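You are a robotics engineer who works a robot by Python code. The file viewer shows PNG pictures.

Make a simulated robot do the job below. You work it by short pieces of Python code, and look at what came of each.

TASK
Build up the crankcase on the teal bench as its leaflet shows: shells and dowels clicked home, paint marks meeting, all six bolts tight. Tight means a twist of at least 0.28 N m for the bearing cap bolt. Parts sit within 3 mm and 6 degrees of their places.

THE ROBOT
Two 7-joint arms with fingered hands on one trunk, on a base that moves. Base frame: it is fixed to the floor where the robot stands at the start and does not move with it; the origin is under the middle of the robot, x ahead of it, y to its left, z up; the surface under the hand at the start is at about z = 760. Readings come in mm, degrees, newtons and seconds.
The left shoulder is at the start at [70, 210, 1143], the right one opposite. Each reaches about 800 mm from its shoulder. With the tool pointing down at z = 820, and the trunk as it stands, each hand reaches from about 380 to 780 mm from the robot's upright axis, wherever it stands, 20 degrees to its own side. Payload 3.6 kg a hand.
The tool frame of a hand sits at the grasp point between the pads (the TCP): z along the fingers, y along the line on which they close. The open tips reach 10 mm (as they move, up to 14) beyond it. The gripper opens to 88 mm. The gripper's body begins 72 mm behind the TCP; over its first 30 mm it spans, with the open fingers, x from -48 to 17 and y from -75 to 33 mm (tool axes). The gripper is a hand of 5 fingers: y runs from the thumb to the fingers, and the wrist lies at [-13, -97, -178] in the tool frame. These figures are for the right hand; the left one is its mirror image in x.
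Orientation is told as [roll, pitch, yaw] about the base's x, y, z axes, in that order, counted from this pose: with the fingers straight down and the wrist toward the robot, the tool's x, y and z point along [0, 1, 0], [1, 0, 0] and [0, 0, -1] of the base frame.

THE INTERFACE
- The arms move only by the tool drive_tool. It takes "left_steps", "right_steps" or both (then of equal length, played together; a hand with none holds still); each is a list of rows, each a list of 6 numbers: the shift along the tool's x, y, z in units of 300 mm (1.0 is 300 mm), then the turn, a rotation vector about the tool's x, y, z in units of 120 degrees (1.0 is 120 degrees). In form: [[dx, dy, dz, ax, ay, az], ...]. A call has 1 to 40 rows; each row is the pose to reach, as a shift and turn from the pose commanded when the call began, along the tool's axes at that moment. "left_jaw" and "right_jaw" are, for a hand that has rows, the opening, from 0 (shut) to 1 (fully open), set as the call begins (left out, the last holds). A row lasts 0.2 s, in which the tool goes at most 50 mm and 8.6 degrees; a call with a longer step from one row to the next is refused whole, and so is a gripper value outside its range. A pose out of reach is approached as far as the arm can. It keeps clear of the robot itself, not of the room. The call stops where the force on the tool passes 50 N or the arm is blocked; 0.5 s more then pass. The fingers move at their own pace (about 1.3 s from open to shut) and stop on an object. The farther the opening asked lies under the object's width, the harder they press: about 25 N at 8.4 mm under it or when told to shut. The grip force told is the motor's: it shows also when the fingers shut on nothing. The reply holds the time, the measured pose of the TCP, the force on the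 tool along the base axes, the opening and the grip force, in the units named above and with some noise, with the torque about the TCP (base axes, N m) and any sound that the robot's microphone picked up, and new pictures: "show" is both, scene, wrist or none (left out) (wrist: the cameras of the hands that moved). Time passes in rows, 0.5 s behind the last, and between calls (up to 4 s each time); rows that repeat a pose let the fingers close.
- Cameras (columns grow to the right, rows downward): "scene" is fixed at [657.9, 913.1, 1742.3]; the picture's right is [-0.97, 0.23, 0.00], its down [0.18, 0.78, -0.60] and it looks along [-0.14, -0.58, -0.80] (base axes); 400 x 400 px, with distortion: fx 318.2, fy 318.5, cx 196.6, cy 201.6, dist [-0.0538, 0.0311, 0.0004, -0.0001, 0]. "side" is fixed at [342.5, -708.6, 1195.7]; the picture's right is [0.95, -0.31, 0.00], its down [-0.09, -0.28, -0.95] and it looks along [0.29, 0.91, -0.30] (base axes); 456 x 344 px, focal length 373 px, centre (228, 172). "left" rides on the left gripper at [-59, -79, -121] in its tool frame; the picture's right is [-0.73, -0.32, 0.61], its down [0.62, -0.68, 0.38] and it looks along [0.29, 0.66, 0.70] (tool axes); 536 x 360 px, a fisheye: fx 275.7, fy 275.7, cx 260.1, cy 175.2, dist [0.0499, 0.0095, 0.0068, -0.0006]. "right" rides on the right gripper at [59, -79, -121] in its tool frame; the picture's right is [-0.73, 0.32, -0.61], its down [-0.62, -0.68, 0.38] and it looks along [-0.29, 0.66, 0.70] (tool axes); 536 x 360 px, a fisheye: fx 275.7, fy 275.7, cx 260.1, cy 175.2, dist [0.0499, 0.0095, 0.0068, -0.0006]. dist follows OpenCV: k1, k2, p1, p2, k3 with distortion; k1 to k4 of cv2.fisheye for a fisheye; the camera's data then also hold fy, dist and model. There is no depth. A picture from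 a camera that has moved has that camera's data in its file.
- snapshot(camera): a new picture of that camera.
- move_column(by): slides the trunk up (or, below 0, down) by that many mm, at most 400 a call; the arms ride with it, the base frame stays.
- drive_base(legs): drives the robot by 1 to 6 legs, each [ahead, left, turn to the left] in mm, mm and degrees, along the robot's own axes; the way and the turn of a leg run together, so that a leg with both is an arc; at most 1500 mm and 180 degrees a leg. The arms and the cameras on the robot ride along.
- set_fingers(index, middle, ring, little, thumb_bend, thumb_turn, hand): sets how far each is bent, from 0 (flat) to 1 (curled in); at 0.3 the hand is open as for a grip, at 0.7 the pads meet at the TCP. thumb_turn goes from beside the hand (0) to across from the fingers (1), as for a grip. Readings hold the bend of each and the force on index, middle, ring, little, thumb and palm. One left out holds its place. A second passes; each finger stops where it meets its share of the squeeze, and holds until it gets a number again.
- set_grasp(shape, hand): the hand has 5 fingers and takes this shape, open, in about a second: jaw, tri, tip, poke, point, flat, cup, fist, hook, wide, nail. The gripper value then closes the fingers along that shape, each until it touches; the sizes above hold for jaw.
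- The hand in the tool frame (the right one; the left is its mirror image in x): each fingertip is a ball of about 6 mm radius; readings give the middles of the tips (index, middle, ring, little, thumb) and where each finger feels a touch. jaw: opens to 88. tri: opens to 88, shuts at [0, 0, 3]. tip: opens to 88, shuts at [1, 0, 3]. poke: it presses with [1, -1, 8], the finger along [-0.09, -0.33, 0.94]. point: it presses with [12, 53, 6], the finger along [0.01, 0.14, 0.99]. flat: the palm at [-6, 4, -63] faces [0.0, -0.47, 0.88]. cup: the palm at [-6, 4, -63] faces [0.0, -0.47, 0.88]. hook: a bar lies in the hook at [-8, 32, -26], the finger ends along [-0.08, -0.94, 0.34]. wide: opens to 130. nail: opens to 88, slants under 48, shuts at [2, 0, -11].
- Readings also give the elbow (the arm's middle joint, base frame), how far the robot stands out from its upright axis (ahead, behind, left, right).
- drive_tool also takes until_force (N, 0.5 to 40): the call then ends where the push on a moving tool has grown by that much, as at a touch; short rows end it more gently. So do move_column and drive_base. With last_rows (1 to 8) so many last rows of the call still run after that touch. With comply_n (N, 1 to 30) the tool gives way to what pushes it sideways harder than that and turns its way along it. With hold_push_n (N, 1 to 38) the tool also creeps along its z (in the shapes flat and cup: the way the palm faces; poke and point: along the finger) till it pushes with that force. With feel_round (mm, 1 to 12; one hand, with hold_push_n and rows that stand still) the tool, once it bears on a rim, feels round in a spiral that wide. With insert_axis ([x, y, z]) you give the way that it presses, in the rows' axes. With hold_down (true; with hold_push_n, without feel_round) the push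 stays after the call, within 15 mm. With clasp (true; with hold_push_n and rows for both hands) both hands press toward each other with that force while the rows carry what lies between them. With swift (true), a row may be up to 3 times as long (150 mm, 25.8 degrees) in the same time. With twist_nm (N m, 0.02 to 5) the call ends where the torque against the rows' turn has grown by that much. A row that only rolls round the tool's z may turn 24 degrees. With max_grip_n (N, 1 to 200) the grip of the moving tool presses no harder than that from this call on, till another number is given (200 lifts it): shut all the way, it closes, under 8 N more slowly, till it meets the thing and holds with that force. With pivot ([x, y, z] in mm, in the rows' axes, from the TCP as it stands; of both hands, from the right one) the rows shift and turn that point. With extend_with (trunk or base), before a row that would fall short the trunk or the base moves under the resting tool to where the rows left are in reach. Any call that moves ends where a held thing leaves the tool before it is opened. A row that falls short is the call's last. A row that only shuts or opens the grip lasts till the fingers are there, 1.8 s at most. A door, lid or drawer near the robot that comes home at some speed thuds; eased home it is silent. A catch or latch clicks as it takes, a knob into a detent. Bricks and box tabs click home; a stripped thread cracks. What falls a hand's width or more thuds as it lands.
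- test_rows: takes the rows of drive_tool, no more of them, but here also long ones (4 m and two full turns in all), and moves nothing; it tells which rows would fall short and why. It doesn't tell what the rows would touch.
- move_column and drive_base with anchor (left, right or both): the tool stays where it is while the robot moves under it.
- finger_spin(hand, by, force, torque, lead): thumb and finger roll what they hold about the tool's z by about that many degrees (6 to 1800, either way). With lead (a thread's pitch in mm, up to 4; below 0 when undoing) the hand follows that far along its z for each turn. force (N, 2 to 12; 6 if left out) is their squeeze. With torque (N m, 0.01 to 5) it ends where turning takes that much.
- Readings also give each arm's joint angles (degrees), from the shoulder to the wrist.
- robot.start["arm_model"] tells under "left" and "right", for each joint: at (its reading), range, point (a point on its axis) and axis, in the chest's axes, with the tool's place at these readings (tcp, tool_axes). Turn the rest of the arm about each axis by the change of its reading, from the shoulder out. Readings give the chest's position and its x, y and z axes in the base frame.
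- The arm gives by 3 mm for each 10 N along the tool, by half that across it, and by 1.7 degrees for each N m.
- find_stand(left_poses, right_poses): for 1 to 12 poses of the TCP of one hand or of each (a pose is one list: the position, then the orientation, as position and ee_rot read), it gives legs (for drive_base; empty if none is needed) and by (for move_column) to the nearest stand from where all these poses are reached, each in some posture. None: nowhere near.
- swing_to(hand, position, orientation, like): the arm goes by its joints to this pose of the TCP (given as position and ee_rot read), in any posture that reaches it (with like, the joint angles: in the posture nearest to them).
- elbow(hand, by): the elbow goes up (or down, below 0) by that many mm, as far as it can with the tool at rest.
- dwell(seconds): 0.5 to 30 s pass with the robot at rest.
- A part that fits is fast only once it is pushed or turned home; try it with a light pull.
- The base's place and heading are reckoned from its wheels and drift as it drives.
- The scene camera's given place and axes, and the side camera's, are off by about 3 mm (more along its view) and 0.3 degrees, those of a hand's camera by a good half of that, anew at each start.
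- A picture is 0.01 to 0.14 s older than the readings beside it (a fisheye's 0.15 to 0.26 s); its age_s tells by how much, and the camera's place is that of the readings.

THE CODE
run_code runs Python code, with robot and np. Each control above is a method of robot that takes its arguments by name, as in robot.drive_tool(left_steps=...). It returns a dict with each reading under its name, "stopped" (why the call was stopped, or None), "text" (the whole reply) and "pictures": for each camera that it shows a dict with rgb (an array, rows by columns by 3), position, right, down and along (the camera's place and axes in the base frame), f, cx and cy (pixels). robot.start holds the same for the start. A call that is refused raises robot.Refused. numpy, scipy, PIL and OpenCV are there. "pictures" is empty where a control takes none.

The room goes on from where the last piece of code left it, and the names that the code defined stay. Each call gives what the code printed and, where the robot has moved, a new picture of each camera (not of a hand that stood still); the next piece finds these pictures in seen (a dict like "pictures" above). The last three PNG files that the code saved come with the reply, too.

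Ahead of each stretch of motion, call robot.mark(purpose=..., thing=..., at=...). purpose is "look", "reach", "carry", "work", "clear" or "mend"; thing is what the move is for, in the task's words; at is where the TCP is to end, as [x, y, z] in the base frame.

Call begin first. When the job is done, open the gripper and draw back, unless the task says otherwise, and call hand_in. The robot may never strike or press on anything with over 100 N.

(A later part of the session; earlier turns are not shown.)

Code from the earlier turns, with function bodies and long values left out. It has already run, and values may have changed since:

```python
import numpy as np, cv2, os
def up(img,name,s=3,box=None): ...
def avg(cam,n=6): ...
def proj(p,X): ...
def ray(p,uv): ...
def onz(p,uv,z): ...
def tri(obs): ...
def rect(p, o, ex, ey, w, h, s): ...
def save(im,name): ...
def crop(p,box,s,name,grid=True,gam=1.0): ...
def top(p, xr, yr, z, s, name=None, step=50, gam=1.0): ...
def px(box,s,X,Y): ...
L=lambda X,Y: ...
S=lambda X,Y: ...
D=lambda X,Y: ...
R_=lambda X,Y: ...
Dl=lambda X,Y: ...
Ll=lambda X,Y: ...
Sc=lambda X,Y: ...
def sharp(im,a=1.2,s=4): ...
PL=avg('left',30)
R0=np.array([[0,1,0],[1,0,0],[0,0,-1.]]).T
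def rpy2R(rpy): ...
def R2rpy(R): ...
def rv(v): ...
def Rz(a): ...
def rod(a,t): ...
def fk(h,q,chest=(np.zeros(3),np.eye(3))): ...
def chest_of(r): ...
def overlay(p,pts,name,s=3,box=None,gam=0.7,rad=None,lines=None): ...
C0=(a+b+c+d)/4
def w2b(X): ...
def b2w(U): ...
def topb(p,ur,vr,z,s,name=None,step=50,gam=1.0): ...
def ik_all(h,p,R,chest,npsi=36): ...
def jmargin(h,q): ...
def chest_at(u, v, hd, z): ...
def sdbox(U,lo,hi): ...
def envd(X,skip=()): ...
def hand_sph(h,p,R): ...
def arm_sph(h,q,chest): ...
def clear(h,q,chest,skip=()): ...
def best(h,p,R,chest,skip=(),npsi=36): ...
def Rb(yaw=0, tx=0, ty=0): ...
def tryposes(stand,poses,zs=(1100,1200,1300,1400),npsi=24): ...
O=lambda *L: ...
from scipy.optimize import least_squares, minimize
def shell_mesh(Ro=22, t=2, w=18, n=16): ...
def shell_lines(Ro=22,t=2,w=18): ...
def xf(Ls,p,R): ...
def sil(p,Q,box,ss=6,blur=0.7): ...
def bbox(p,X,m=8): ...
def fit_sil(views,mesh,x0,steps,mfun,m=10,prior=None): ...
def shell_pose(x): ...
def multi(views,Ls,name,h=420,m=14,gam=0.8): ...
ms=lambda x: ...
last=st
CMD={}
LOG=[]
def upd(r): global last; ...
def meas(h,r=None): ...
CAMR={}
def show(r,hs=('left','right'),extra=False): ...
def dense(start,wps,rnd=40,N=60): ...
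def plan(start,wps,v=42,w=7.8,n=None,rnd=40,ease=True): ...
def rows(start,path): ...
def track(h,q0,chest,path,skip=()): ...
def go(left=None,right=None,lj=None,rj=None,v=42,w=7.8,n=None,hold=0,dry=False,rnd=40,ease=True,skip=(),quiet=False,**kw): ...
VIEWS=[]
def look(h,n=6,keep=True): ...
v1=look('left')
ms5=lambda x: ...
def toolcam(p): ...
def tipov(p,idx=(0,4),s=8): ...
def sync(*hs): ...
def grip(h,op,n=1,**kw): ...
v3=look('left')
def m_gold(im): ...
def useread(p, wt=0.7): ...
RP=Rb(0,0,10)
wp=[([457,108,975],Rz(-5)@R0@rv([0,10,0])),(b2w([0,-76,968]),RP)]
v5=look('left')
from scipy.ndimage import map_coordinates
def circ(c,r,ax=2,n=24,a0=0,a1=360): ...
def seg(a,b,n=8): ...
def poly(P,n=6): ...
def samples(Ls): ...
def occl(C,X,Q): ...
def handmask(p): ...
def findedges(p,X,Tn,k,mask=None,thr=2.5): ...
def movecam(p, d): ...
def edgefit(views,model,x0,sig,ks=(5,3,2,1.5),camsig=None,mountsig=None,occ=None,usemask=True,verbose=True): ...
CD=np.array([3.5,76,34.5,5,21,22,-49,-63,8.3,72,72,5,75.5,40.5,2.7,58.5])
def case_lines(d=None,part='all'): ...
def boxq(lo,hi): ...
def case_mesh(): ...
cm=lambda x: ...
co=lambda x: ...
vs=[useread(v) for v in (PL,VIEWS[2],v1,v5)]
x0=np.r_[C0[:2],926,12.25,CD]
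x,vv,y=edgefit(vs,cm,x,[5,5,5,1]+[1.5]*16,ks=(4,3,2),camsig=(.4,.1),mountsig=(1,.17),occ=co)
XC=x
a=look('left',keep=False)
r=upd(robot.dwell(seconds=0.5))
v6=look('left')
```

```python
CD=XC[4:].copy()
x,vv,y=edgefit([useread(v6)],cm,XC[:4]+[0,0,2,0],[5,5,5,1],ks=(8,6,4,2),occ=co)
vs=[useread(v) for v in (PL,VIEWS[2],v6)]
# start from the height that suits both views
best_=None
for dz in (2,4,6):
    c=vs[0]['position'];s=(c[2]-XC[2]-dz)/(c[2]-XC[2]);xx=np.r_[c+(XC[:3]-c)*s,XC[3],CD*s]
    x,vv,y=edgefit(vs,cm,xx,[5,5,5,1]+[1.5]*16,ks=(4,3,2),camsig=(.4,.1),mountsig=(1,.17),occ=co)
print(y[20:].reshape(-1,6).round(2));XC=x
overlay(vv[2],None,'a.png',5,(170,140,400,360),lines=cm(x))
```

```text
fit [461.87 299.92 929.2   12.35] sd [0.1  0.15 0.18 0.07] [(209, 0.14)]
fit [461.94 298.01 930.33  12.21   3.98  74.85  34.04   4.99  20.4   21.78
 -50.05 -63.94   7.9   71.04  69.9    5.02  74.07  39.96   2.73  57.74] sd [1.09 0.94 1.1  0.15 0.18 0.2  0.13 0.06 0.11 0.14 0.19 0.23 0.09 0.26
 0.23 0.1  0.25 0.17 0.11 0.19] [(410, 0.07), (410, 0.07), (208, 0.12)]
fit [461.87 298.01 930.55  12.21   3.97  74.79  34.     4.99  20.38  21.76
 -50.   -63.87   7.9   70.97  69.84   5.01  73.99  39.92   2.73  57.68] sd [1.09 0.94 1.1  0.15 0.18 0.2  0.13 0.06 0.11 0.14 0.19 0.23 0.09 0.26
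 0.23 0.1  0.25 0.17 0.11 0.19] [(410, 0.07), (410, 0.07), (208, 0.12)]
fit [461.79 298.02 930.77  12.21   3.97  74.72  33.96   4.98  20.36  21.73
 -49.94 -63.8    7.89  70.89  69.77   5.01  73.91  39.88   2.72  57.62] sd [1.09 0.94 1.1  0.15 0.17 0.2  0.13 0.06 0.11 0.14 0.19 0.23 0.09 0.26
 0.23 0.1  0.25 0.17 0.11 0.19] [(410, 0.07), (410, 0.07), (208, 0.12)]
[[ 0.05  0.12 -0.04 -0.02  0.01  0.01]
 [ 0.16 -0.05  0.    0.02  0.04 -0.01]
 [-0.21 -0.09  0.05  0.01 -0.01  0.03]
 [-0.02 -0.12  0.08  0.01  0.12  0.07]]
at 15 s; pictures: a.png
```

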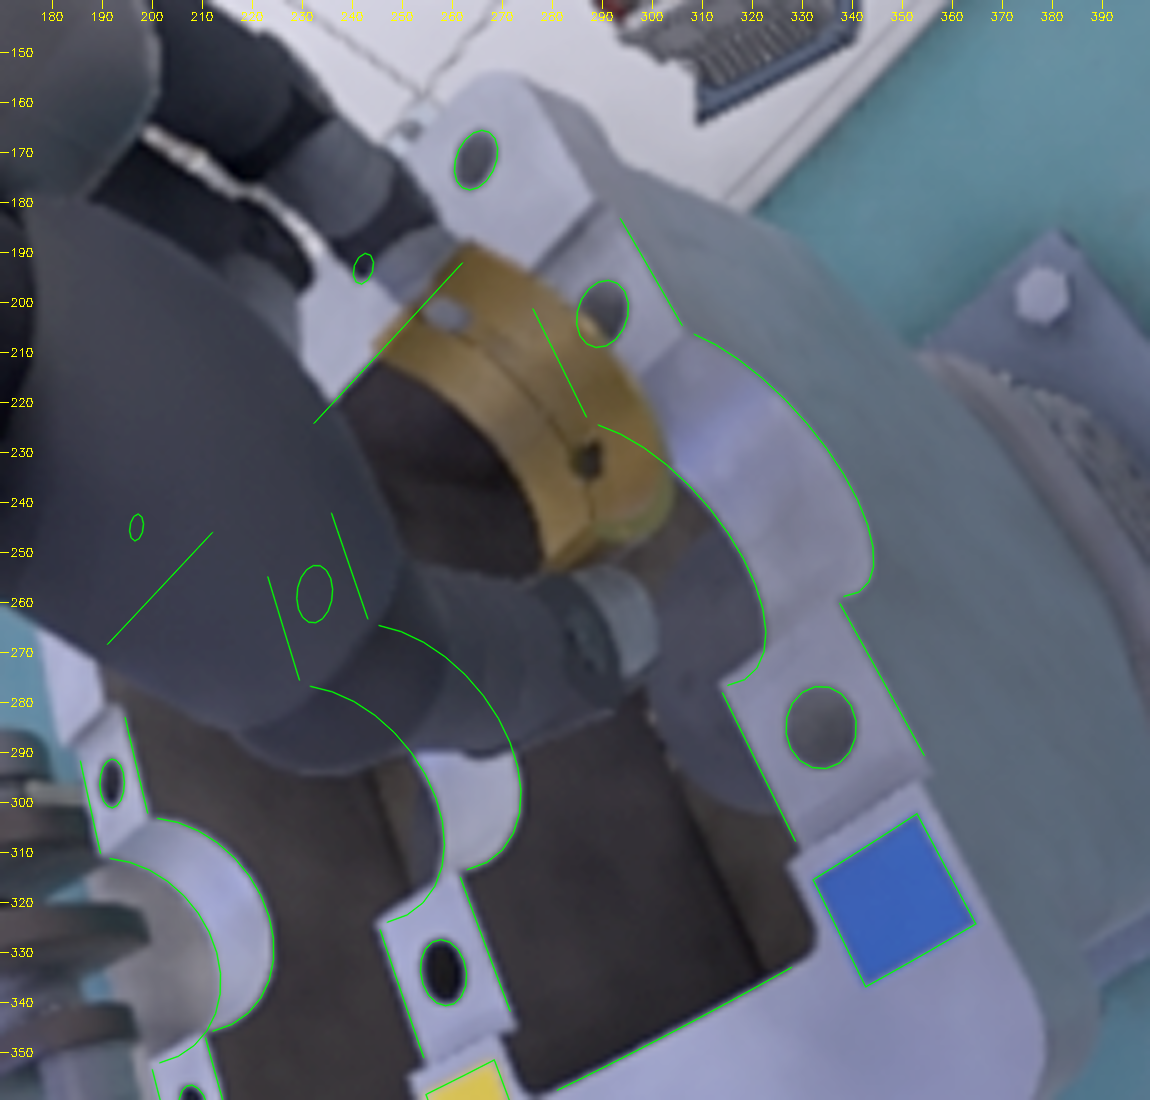

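```python
CD=np.array([4,75,34,5,20.4,21.85,-50,-64,7.95,71,70,5,74,40,2.73,57.8])
x,vv,y=edgefit(vs,cm,XC[:4],[5,5,5,1],ks=(3,2),camsig=(.4,.1),mountsig=(1,.17),occ=co)
CASE=x.copy();OB=np.array([x[0],x[1],0]);TH=x[3]
def shl(Ro,t,w):
    Ls=[]
    for y in (-w/2,w/2): Ls+=[circ([0,y,0],Ro,1,24,180,360),circ([0,y,0],Ro-t,1,24,180,360)]
    for s in (-1,1): Ls+=[seg([s*Ro,-w/2,0],[s*Ro,w/2,0],6),seg([s*(Ro-t),-w/2,0],[s*(Ro-t),w/2,0],6)]
    return Ls
def shR(x): return Rz(x[3])@rv([0,x[4],0])@rv([x[5],0,0])
sm=lambda x:xf(shl(*x[6:9])+[circ([0,0,-(x[6]-x[7])],2.5,n=12)],x[:3],shR(x))
so=lambda x:shell_mesh(*x[6:9],n=10)@shR(x).T+x[:3]
u6=useread(v6);u6['mask']=handmask(v6);p,R=u6['tool'];print(p)
x,_,_=edgefit([u6],sm,[p[0],p[1],p[2]+3,12,0,0,22,2,19],[2,2,2,3,5,5,0,0,1],ks=(4,3,2,1.5),occ=so)
print(R.T@(x[:3]-p), w2b(x[:3]),w2b(p))
multi([u6],sm(x),'a.png',h=600,m=8)
# the same shell on the bench, from the settled picture
x1,_,_=edgefit([useread(v3),useread(VIEWS[2]),useread(PL)],sm,[456.7,103,781,-17.5,0,0,22,2,19],[2,2,2,3,3,0,1,.5,1],ks=(3,2,1.5),occ=so)
multi([useread(v3),PL],sm(x1),'b.png',h=600,m=8)
```

```text
fit [461.41 297.99 930.03  12.24] sd [1.03 0.94 1.01 0.14] [(410, 0.09), (410, 0.08), (209, 0.12)]
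[480.05244171 223.62618387 968.97017013]
fit [479.69 223.56 972.59  12.09  -2.39   3.05  22.     2.    19.72] sd [0.77 1.07 1.48 1.15 1.17 1.68 0.   0.   0.4 ] [(56, 0.24)]
[ 0.63710577 -0.35957726 -3.56734078] [  2.08901557 -76.61042693 972.59356335] [  2.45234254 -76.62204153 968.97017013]
fit [ 4.5623e+02  1.0374e+02  7.8063e+02 -1.6920e+01 -2.2000e-01  0.0000e+00
  2.0830e+01  6.1000e-01  2.0060e+01] sd [0.15 0.11 0.23 0.43 0.75 0.   0.19 0.19 0.16] [(104, 0.27), (121, 0.26), (119, 0.34)]
at 15 s; pictures: a.png, b.png
```

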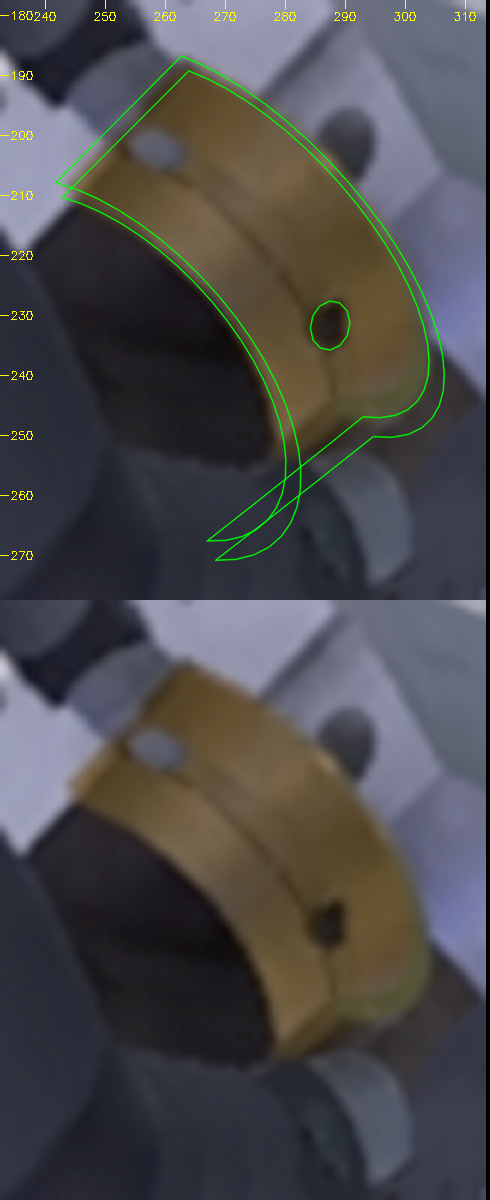

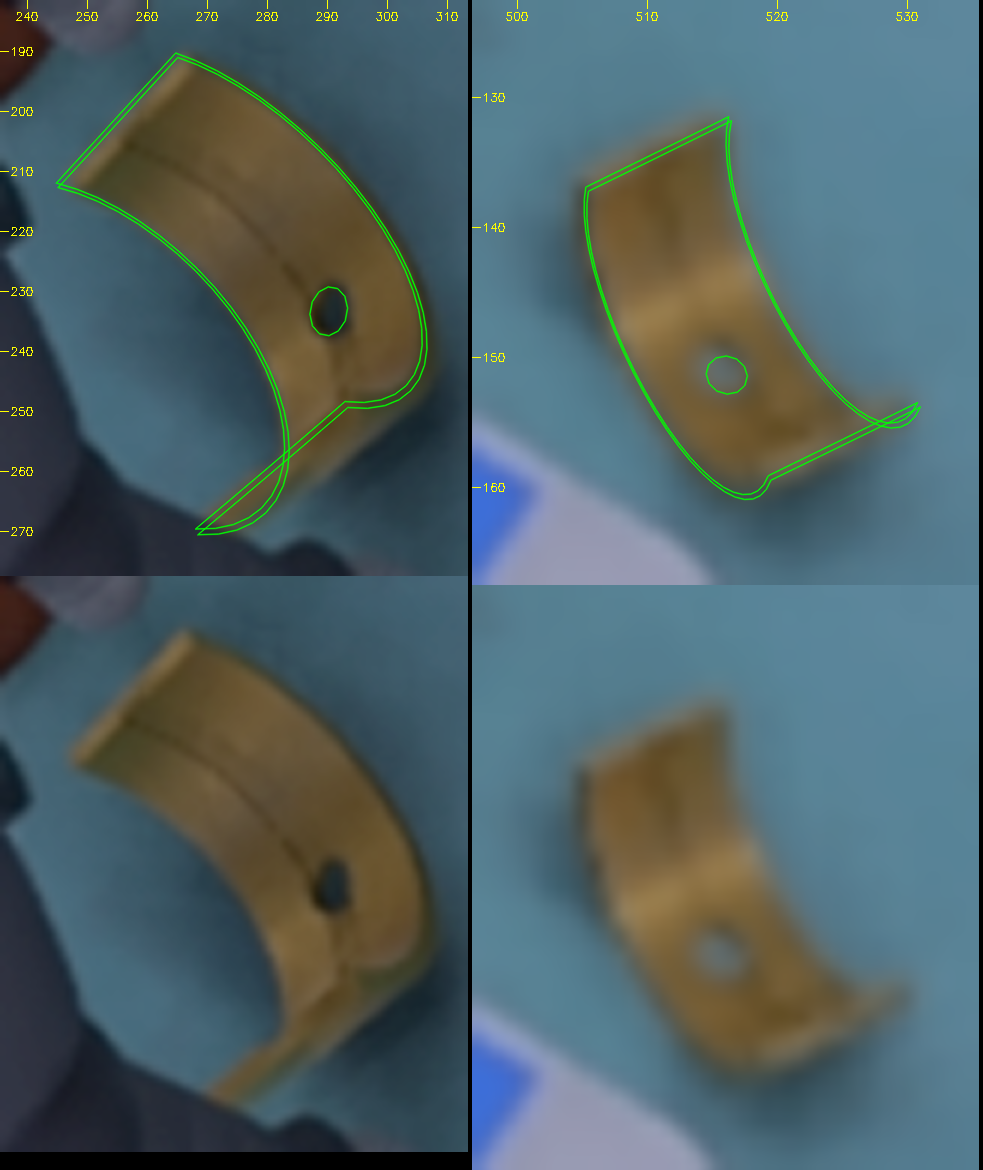

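```python
SH=(21.85,1.85,19.)
xs,_,_=edgefit([u6],sm,list(x[:6])+list(SH),[2,2,2,3,5,5,0,0,0],ks=(2,1.5),occ=so)
def locate(v,x0=None,ks=(6,4,2),part='all',occ=co,**k):
    m=lambda x:xf(case_lines(None,part),x[:3],Rz(x[3]))
    return edgefit(v if isinstance(v,list) else [v],m,CASE if x0 is None else x0,[5,5,5,1],ks=ks,occ=occ,**k)[0]
c6=locate(useread(v6))
def onc(c,U): return c[:3]+Rz(c[3])@np.array(U,float)
tgt=onc(c6,[0,-75,0]);print(tgt,xs[:3],w2b(tgt),w2b(xs[:3]))
sync('left');p,R=CMD['left']
d=tgt-xs[:3];print(d)
pt=np.array([p[0]+d[0],p[1]+d[1],940.5])
go(left=[(pt+[0,0,14],RP),(pt,RP)],v=12,hold=1)
v7=look('left');crop(v7,(220,160,370,320),6,'a.png')
```

```text
fit [479.48 222.2  973.55  12.83  -2.34   5.07  21.85   1.85  19.  ] sd [0.67 0.73 1.24 0.79 1.17 1.47 0.   0.   0.  ] [(55, 0.28)]
fit [461.51 298.57 930.44  12.34] sd [0.09 0.15 0.18 0.07] [(209, 0.13)]
[477.53516874 225.29909963 930.44454633] [479.47675169 222.19623694 973.54862823] [ 3.46867666e-01 -7.44535661e+01  9.30444546e+02] [  1.58663557 -77.89747034 973.54862823]
[ -1.94158295   3.10286269 -43.10408189]
t 15.8 stopped: None
left pos [479.5 227.1 940.8] bench [  2.6 -73.1 940.8] rot [10.0, 0.1, 12.3] F [0.6, -0.2, 1.6] T [0.04, 0.01, 0.0] w 37.3 gf 8.2 ff [8.0, 0.0, 0.0, 0.0, 7.2, 0.0] 
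   q [62.5, 49.9, -99.9, 111.1, 21.0, -75.9, 89.9] clear 35.0 case
   left_touch : [[-1.3, 21.0, 3.2], None, None, None, [-0.6, -21.2, 2.4]]
   left joints allow a turn about the tool's z of : [60.0, -80.0]
at 16 s; pictures: scene, left, side, a.png
```

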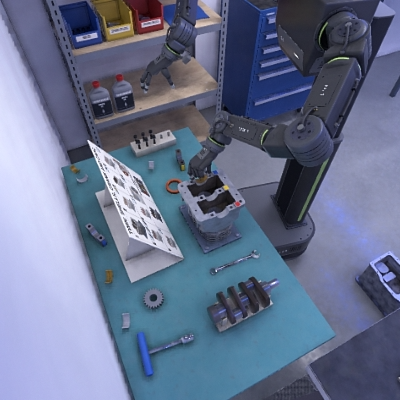

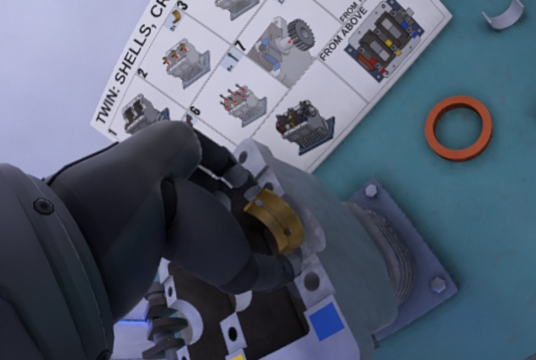

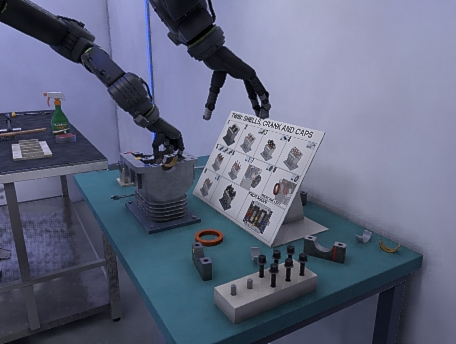

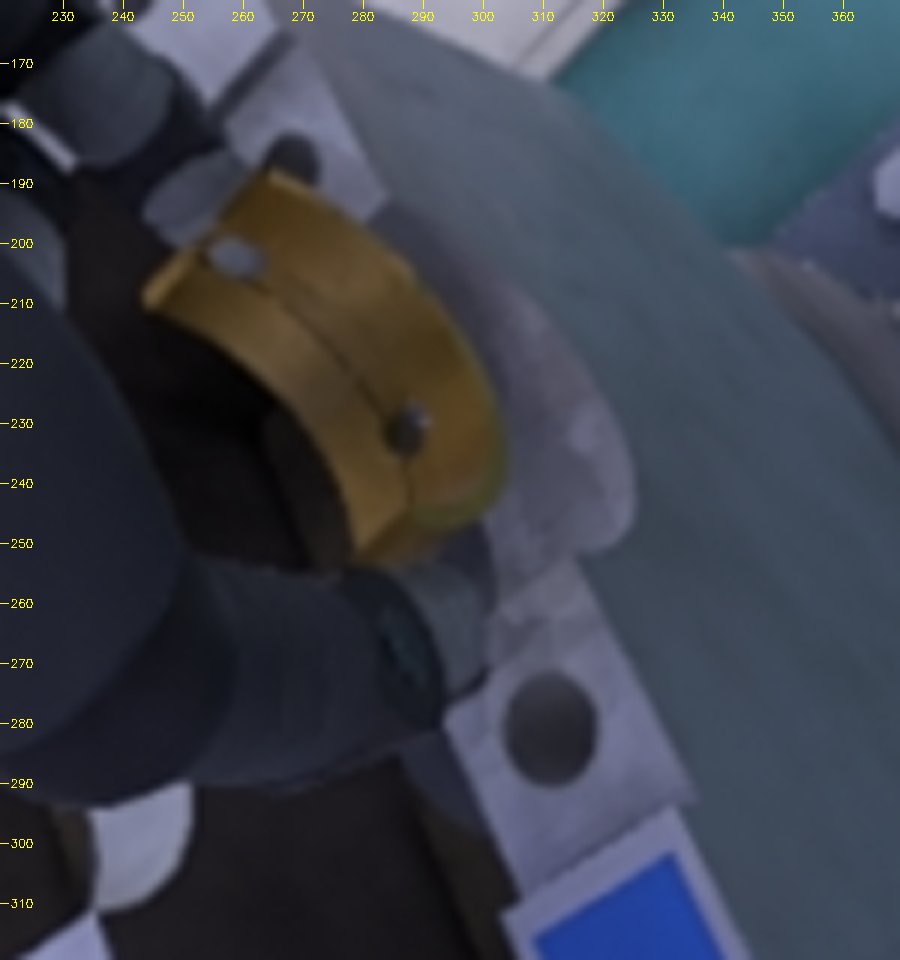

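```python
u7=useread(v7);u7['mask']=handmask(v7);cv2.fillPoly(u7['mask'],[np.array([[240,208],[263,185],[295,205],[308,235],[300,256],[270,262]])],1)
c7=locate(u7)
u7['mask']=handmask(v7);p,R=u7['tool']
xs7,_,_=edgefit([u7],sm,list(p+[-.5,-1,4])+list(xs[3:]),[1,1,2,3,5,5,0,0,0],ks=(3,2,1.5),occ=so)
print(w2b(onc(c7,[0,-75,0])),w2b(xs7[:3]),w2b(p))
for t in last['left_fingertips'][::4]: print(w2b(p+R@t))
overlay(u7,None,'a.png',7,(220,160,370,320),lines=sm(xs7)+cm(c7))
crop(look('side',keep=False),(145,125,200,180),14,'b.png')
```

```text
fit [462.23 298.98 927.78  12.26] sd [0.09 0.15 0.16 0.07] [(192, 0.15)]
fit [478.32 225.72 945.2   14.11  -2.3    4.54  21.85   1.85  19.  ] sd [0.52 0.65 1.05 0.71 1.13 1.27 0.   0.   0.  ] [(54, 0.39)]
[  1.03651204 -74.20388125 927.77680092] [  1.20718092 -74.20890436 945.20399554] [  2.08223768 -72.89812578 940.47722538]
[ 25.77688358 -73.58457579 937.55959923]
[-23.12089731 -73.5203585  938.70104603]
at 16 s; pictures: a.png, b.png
```

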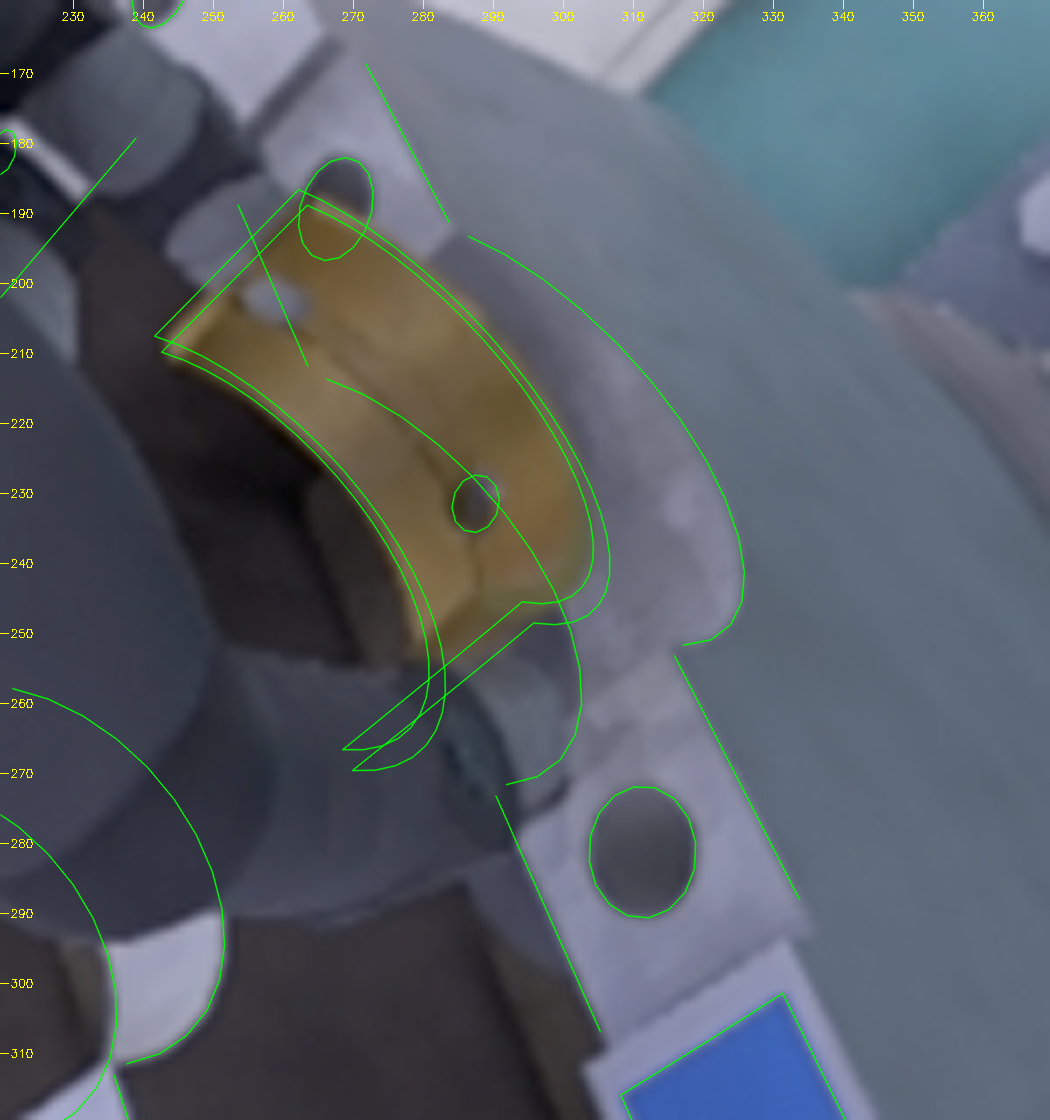

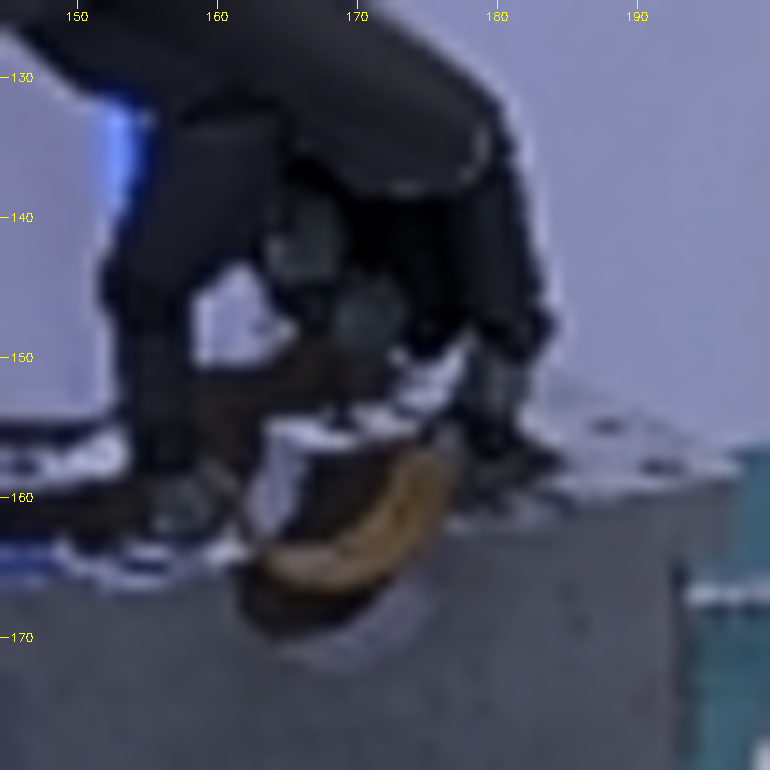

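```python
pp=plan((np.array([479.9,223,968.8]),RP),[(pt+[0,0,14],RP),(pt,RP)],12);print([a[0].round(1) for a in pp],pt,[r['clock'] for r in LOG])
print(last['text'])
```

```text
[array([479.1, 224.2, 963.2]), array([478., 226., 952.]), array([478. , 226.1, 944. ]), array([478. , 226.1, 940.5])] [477.95841705 226.10286269 940.5       ] [3.5, 4.4, 7.3, 8.9, 10.2, 11.6, 14.2, 14.7, 15.8]
clock: 15.8
left_position: [479.5, 227.1, 940.8]
left_ee_rot: [10.0, 0.1, 12.3]
left_force: [0.6, -0.2, 1.6]
left_torque: [0.04, 0.01, 0.0]
left_gripper_width: 37.3
left_finger_force: 8.2
left_shape: tip
left_bend: [0.54, 1.0, 1.0, 1.0, 0.52, 1.0]
left_finger forces: [8.0, 0.0, 0.0, 0.0, 7.2, 0.0]
left_fingertips: [[-1.2, 23.7, 2.7], [7.8, -2.0, -49.6], [21.6, -4.0, -55.9], [30.3, -5.6, -58.2], [-0.9, -25.2, 1.7]]
left_touch: [[-1.3, 21.0, 3.2], -, -, -, [-0.6, -21.2, 2.4]]
left_joint angles: [62.5, 49.9, -99.9, 111.1, 21.0, -75.9, 89.9]
left_elbow: [260.4, 428.0, 1238.3]
right_position: [554.5, -79.8, 1097.3]
right_ee_rot: [0.0, 0.1, 0.0]
right_force: [-1.0, -1.2, -0.2]
right_torque: [0.0, -0.01, -0.03]
right_gripper_width: 87.7
right_finger_force: 0.2
right_shape: jaw
right_bend: [0.3, 0.3, 0.3, 0.3, 0.3, 0.97]
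right_finger forces: [0.0, 0.0, 0.0, 0.0, 0.0, 0.0]
right_fingertips: [[5.0, 49.6, 1.6], [-9.0, 50.4, 2.8], [-22.9, 50.4, -0.1], [-35.4, 47.7, -15.4], [-0.3, -49.7, 0.5]]
right_joint angles: [93.2, 32.7, -106.0, 105.7, 50.4, -68.2, 85.2]
right_elbow: [342.3, -352.0, 1351.4]
left joints allow a turn about the tool's z of: [60.0, -80.0]
trunk travel left (down, up): [-879.0, 61.0]
robot x, y, heading: [2.2, 0.5, -0.0]
stands out: [619.0, 267.0, 495.0, 419.0]
chest position: [3.3, 1.1, 1343.0]
chest axes: [[1.0, 0.0, -0.003], [0.0, 1.0, -0.0004], [0.003, 0.0004, 1.0]]
at 16 s; pictures: none, as the robot has not moved
```

```python
def still(h,n=5,keep=True):
    if not last.get('_dw'):
        r=upd(robot.dwell(seconds=0.5));r['_dw']=True
    p=look(h,n,keep);q=useread(p) if h in CAMR else p
    return q
u7=still('left');show(last,['left'])
SHM=np.array([[240,208],[263,185],[295,205],[308,235],[300,256],[270,262]])
u7['mask']=handmask(u7);cv2.fillPoly(u7['mask'],[SHM],1)
c7=locate(u7)
u7['mask']=handmask(u7);p,R=u7['tool']
xs7,_,_=edgefit([u7],sm,list(p+[-.5,-1,4])+list(xs[3:]),[1,1,2,3,5,5,0,0,0],ks=(3,2,1.5),occ=so)
print(w2b(onc(c7,[0,-75,0])),w2b(xs7[:3]),w2b(p))
```

```text
t 16.3 stopped: None
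left pos [479.5 227.1 940.8] bench [  2.6 -73.1 940.8] rot [10.0, 0.1, 12.3] F [-0.2, 0.1, 1.9] T [0.0, -0.02, -0.04] w 37.3 gf 8.4 ff [8.1, 0.0, 0.1, 0.1, 7.5, 0.0] 
   q [62.5, 49.9, -99.9, 111.1, 21.0, -75.8, 89.9] clear 35.0 case
   left_mean force : [-0.27, -0.09, 1.2]
   left_touch : [[-0.6, 21.0, 3.3], None, None, None, [-1.1, -22.3, 2.0]]
   right_mean force : [0.04, -0.01, 0.41]
   _dw : True
fit [462.66 298.65 929.8   12.26] sd [0.09 0.15 0.16 0.07] [(188, 0.13)]
fit [478.27 225.69 945.24  14.03  -2.76   4.35  21.85   1.85  19.  ] sd [0.53 0.63 1.05 0.75 1.22 1.29 0.   0.   0.  ] [(57, 0.44)]
[  1.38814347 -74.61762812 929.8048792 ] [  1.14865877 -74.22504705 945.23500323] [  2.07714243 -72.90688137 940.45380073]
at 16 s; pictures: scene, side
```

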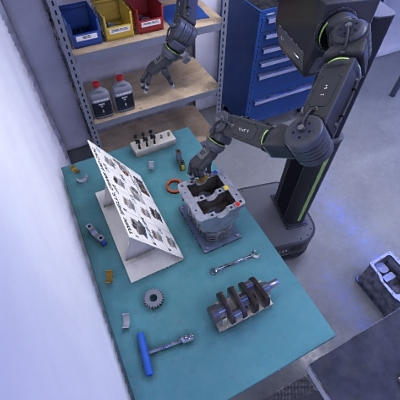

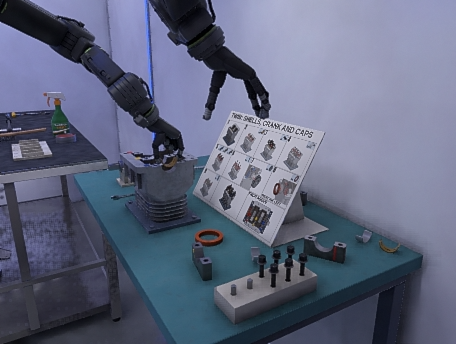

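```python
r=grip('left',47/88)
u8=still('left')
crop(u8,(220,160,370,320),6,'a.png')
crop(look('side',keep=False),(145,125,200,180),14,'b.png')
```

```text
t 17.9 stopped: None
left pos [478.5 225.9 939.8] bench [  1.4 -74.1 939.8] rot [10.0, 0.2, 12.4] F [0.1, -0.3, -0.1] T [-0.03, -0.03, 0.0] w 46.5 gf 0.1 ff [0.1, 0.1, 0.1, 0.1, 0.1, 0.1] 
   q [62.5, 49.8, -99.9, 111.0, 21.1, -75.7, 89.9] clear 34.0 case
   tips [[-0.7, 29.5, 3.7], [8.0, -3.0, -41.8], [21.1, -5.1, -49.4], [30.7, -6.8, -53.6], [-1.2, -30.5, 2.3]] bend [0.49, 0.95, 0.97, 0.98, 0.49, 1.0]
   left_mean force : [0.05, -0.06, 0.56]
   right_mean force : [-0.05, 0.13, -0.17]
   left joints allow a turn about the tool's z of : [60.0, -80.0]
at 18 s; pictures: scene, left, side, a.png, b.png
```

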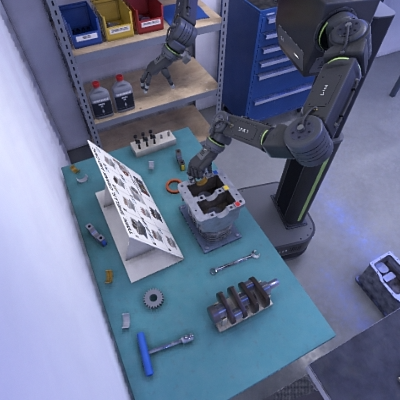

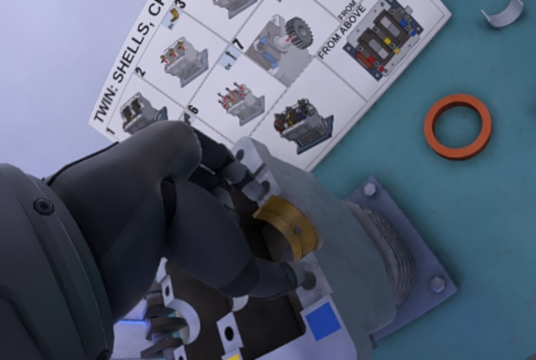

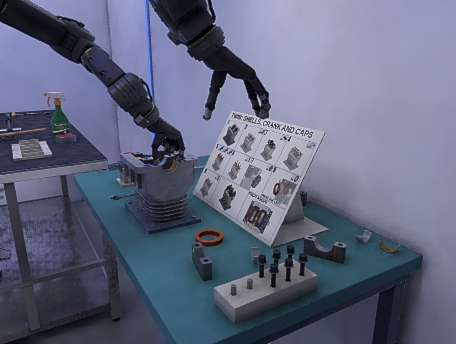

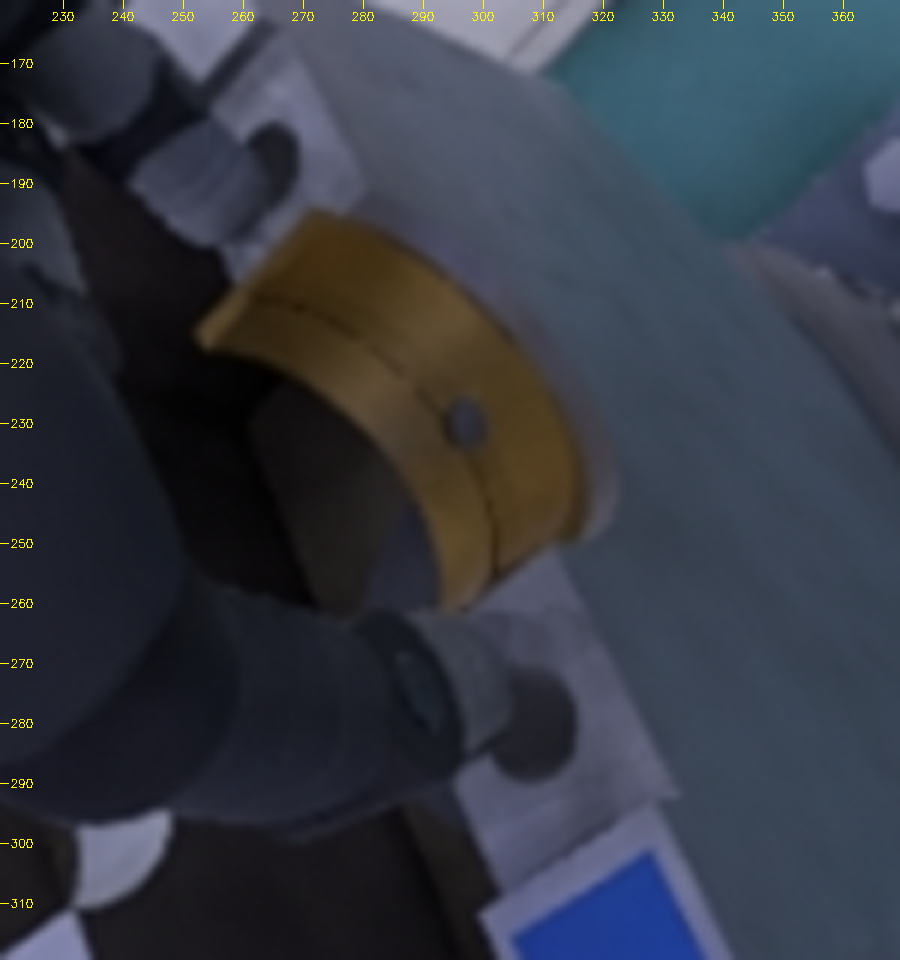

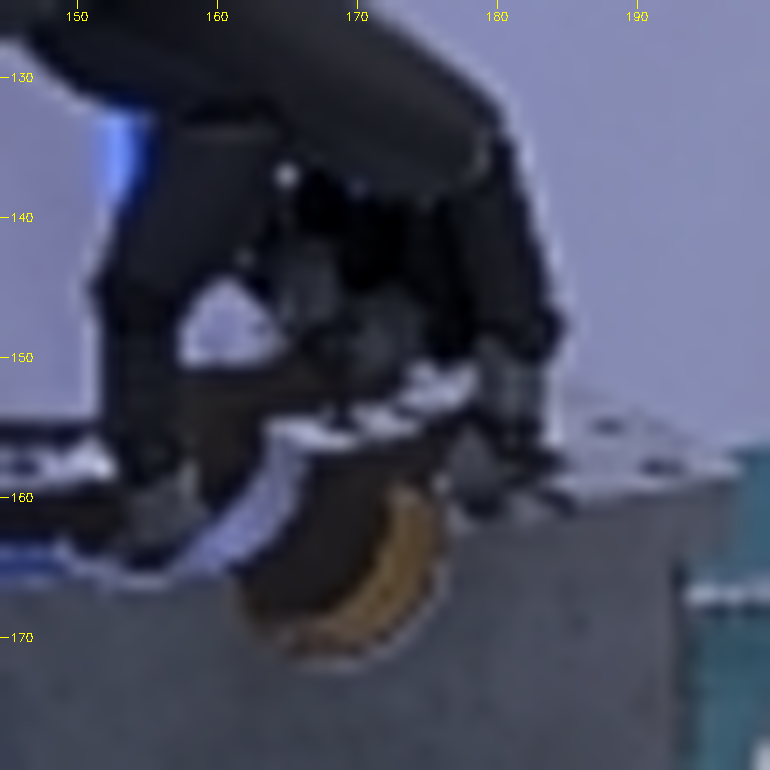

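```python
u8['mask']=handmask(u8);cv2.fillPoly(u8['mask'],[np.array([[250,215],[272,190],[305,205],[322,235],[318,252],[292,264]])],1)
c8=locate(u8);u8['mask']=handmask(u8)
t=onc(c8,[0,-75,0]);print(w2b(t))
def vis_shell(x):  # the edges that show well from the hand
    Ro,t,w=SH;Ri=Ro-t
    Ls=[circ([0,w/2,0],Ri,1,24,180,360),circ([0,-w/2,0],Ri,1,24,180,360),seg([Ro,-w/2,0],[Ro,w/2,0],8),circ([0,0,-Ri],2.5,n=12)]
    return xf(Ls,x[:3],shR(x))
so=lambda x:shell_mesh(*SH,n=10)@shR(x).T+x[:3]
oc2=lambda x:np.vstack([so(x),co(c8)])
for r0 in (-10,-16,-22):
    xs8,_,_=edgefit([u8],vis_shell,list(t+[0,0,1])+[12.2,r0,0],[1,2,2,2,10,2],ks=(4,3,2,1.5),occ=oc2)
    print(Rz(-c8[3])@(xs8[:3]-t))
overlay(u8,None,'a.png',7,(220,160,370,320),lines=xf(shl(*SH),xs8[:3],shR(xs8))+cm(c8))
```

```text
fit [462.03 297.87 929.84  12.31] sd [0.09 0.17 0.16 0.07] [(173, 0.12)]
[ 6.72328298e-01 -7.52455510e+01  9.29840070e+02]
fit [477.05 226.27 929.71  12.45 -14.37   1.55] sd [0.47 0.59 1.   0.77 1.18 1.11] [(46, 0.12)]
[-0.59078063  1.84327155 -0.13441471]
fit [477.05 226.28 929.67  12.44 -14.49   1.58] sd [0.47 0.59 0.99 0.76 1.17 1.11] [(47, 0.12)]
[-0.58463393  1.853294   -0.16648542]
fit [477.03 225.82 930.65  13.21 -27.92   1.23] sd [0.66 0.65 1.08 1.1  1.79 1.2 ] [(40, 0.15)]
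[-0.70153093  1.4117309   0.81321217]
at 18 s; pictures: a.png
```

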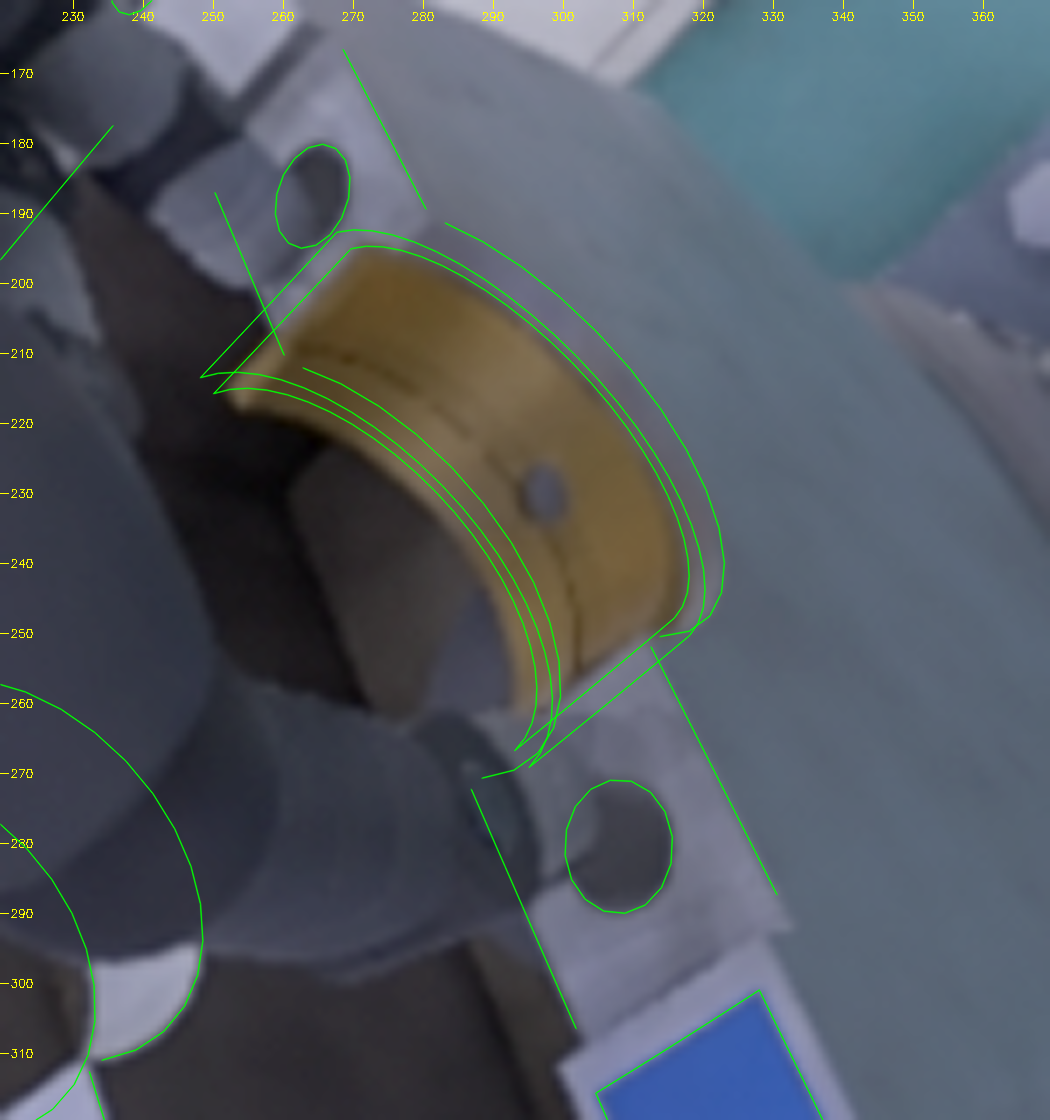

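```python
robot.mark(purpose='work',thing='gold bearing shell',at=list(b2w([1,-75.5,938])))
sync('left')
go(left=[(b2w([1.2,-74.1,948.5]),RP)],quiet=True)
r=grip('left',29.5/88,max_grip_n=200)
r=go(left=[(b2w([1.2,-74.3,945]),RP),(b2w([1.2,-76,941]),RP),(b2w([1.2,-76,931]),RP)],v=2.5,ease=False,rnd=0,until_force=16)
print(r['text'][-900:])
u9=still('left');show(last,['left'],True)
crop(u9,(220,160,370,320),6,'a.png')
```

```text
t 20.7 stopped: None
left pos [478.  225.7 948.7] bench [ 9.000e-01 -7.420e+01  9.487e+02] rot [10.0, 0.2, 12.4] F [0.2, -0.1, -0.2] T [0.0, 0.0, -0.01] w 25.5 gf 0.0 ff [0.0, 0.0, 0.1, 0.1, 0.0, 0.0] 
   q [63.2, 50.3, -99.3, 112.3, 22.0, -76.7, 89.2] clear 43.0 case
   tips [[0.5, 20.1, 3.4], [7.5, -2.5, -40.5], [21.5, -5.6, -47.5], [31.0, -6.9, -52.2], [0.0, -20.9, 2.4]] bend [0.56, 0.93, 0.95, 0.96, 0.58, 1.0]
   left_mean force : [-0.09, -0.13, -0.01]
   right_mean force : [0.03, 0.13, -0.04]
   left joints allow a turn about the tool's z of : [60.0, -80.0]
t 23.0 stopped: stopped in row 8 (left hand): the force on the tool changed by as much as was asked; the commanded pose now lies on the row's line, as far along as the tool got
left pos [480.3 223.5 940.7] bench [  2.7 -76.8 940.7] rot [10.0, 0.1, 12.4] F [-0.1, -1.3, 4.0] T [0.02, -0.1, 0.0] w 28.0 gf 0.0 ff [4.1, 0.0, 0.0, 0.0, 0.0, 0.1] 
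   q [63.0, 49.2, -100.4, 110.7, 21.3, -75.9, 90.3] clear 33.0 case
   left_touch : [[-2.1, 20.9, 9.3], None, None, None, None]
   left joints allow a turn about the tool's z of : [60.0, -80.0]
   stopped in row 8 (left hand) : the force on the tool changed by as much as was asked; the commanded pose now lies on the row's line, as far along as the tool got
 [-0.5, -0.1, -0.3]
right_torque: [0.02, -0.03, 0.01]
right_gripper_width: 87.7
right_finger_force: 0.0
right_shape: jaw
right_bend: [0.3, 0.3, 0.3, 0.3, 0.3, 0.97]
right_finger forces: [0.0, 0.0, 0.1, 0.0, 0.1, 0.0]
right_fingertips: [[5.0, 49.6, 1.6], [-9.0, 50.4, 2.8], [-22.9, 50.4, -0.1], [-35.4, 47.7, -15.4], [-0.3, -49.7, 0.5]]
right_joint angles: [93.2, 32.6, -106.0, 105.6, 50.4, -68.1, 85.2]
right_elbow: [344.0, -350.3, 1349.3]
left joints allow a turn about the tool's z of: [60.0, -80.0]
trunk travel left (down, up): [-879.0, 61.0]
robot x, y, heading: [2.2, 0.5, -0.0]
stands out: [619.0, 267.0, 492.0, 419.0]
chest position: [3.4, -0.7, 1341.8]
chest axes: [[1.0, 0.0, -0.0029], [0.0, 1.0, -0.0003], [0.0029, 0.0003, 1.0]]
stopped in row 8 (left hand): the force on the tool changed by as much as was asked; the commanded pose now lies on the row's line, as far along as the tool got
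t 23.5 stopped: None
left pos [478.7 223.7 939.8] bench [  1.1 -76.3 939.8] rot [10.0, 0.0, 12.3] F [0.8, -1.8, 5.2] T [0.02, -0.07, -0.01] w 29.4 gf 0.1 ff [4.2, 0.1, 0.0, 0.1, 0.2, 0.0] 
   q [62.9, 49.3, -100.5, 110.8, 21.1, -75.9, 90.4] clear 33.0 case
   tips [[-0.7, 20.0, 3.1], [7.5, -2.5, -40.5], [21.5, -5.6, -47.5], [31.0, -6.9, -52.2], [-0.2, -21.0, 2.2]] bend [0.56, 0.93, 0.95, 0.96, 0.57, 1.0]
   left_mean force : [0.18, -0.49, 3.61]
   left_touch : [[-3.6, 23.1, 10.5], None, None, None, None]
   right_mean force : [-0.33, 0.27, -0.28]
   _dw : True
at 23 s; pictures: scene, left, side, a.png
```

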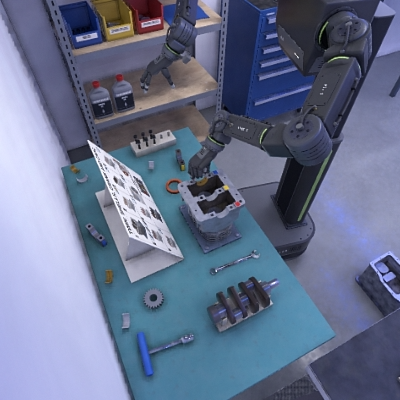

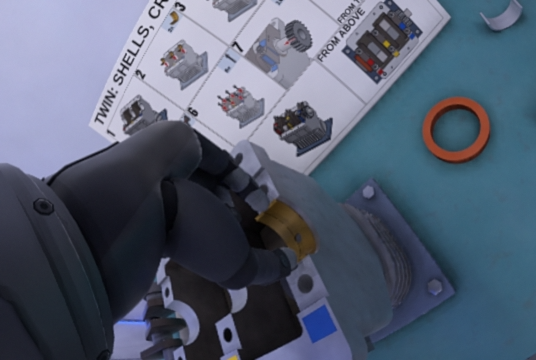

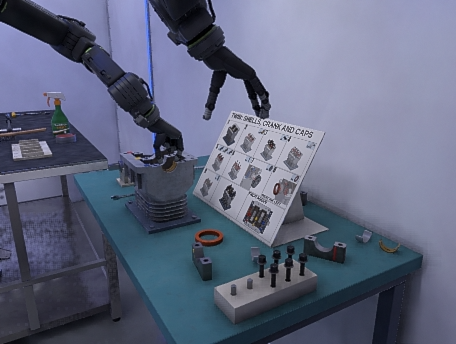

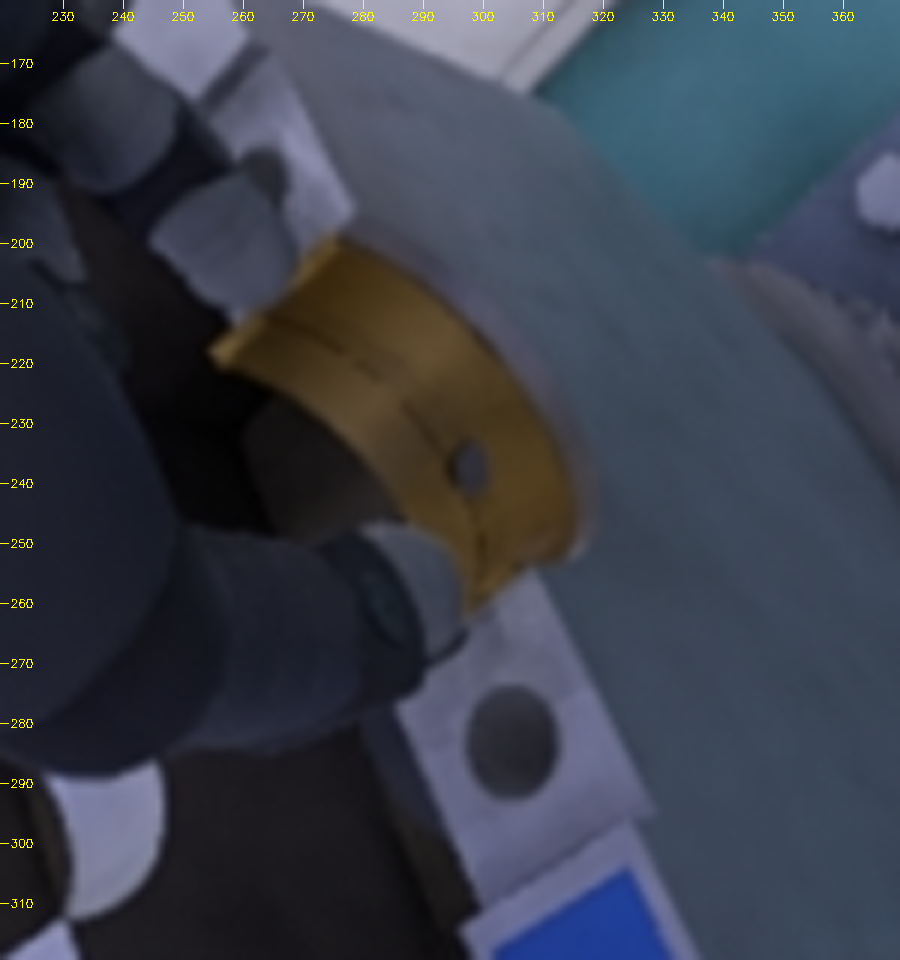

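```python
def seatfit(u,v,r0=0):
    global c8
    t=onc(CASE,[0,v,0]);u['mask']=handmask(u)
    hull=cv2.convexHull(proj(u,(shell_mesh(25,6,25)@Rz(TH).T+t).reshape(-1,3)).astype(np.int32));cv2.fillPoly(u['mask'],[hull],1)
    c8=locate(u,verbose=False);u['mask']=handmask(u);t=onc(c8,[0,v,0])
    x,_,_=edgefit([u],vis_shell,list(t)+[c8[3],r0,0],[.5,2,1,2,10,2],ks=(4,3,2,1.5),occ=oc2,verbose=False)
    print('saddle at',w2b(t).round(1),'shell offset',(Rz(-c8[3])@(x[:3]-t)).round(1),'yaw,roll,tilt',(x[3:]-[c8[3],0,0]).round(1))
    b=bbox(u,shell_mesh(*SH)@Rz(TH).T+t,25)
    save(np.hstack([overlay(u,None,None,6,b,lines=xf(shl(*SH),x[:3],shR(x))+cm(c8)),crop(u,b,6,None,False,.7)]),'a.png');return x
xs9=seatfit(u9,-75)
print([ (r['clock'],[k for k in r if 'sound' in k or 'hear' in k]) for r in LOG[-5:]]);print(LOG[-2]['text'][:700])
```

```text
saddle at [ 6.000e-01 -7.460e+01  9.294e+02] shell offset [-0.2  1.7 -0.6] yaw,roll,tilt [ 0.  -4.3  2. ]
[(18.4, []), (19.2, []), (20.7, []), (23.0, []), (23.5, [])]
clock: 23.0
left_position: [480.3, 223.5, 940.7]
left_ee_rot: [10.0, 0.1, 12.4]
left_force: [-0.1, -1.3, 4.0]
left_torque: [0.02, -0.1, 0.0]
left_gripper_width: 28.0
left_finger_force: 0.0
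left_shape: tip
left_bend: [0.57, 0.93, 0.95, 0.96, 0.57, 1.0]
left_finger forces: [4.1, 0.0, 0.0, 0.0, 0.0, 0.1]
left_fingertips: [[-0.3, 19.3, 3.1], [7.5, -2.5, -40.5], [21.5, -5.6, -47.5], [31.0, -6.9, -52.2], [-0.8, -21.0, 2.6]]
left_touch: [[-2.1, 20.9, 9.3], -, -, -, -]
left_joint angles: [63.0, 49.2, -100.4, 110.7, 21.3, -75.9, 90.3]
left_elbow: [266.0, 421.2, 1239.1]
right_position: [554.8, -79.8, 1097.1]
right_ee_rot: [0.0, 0.1, 0.0]
right_force: [-0.5, -0.1, -0.3]
right_torque: [0.02, -0.03, 0.01
at 23 s; pictures: a.png
```

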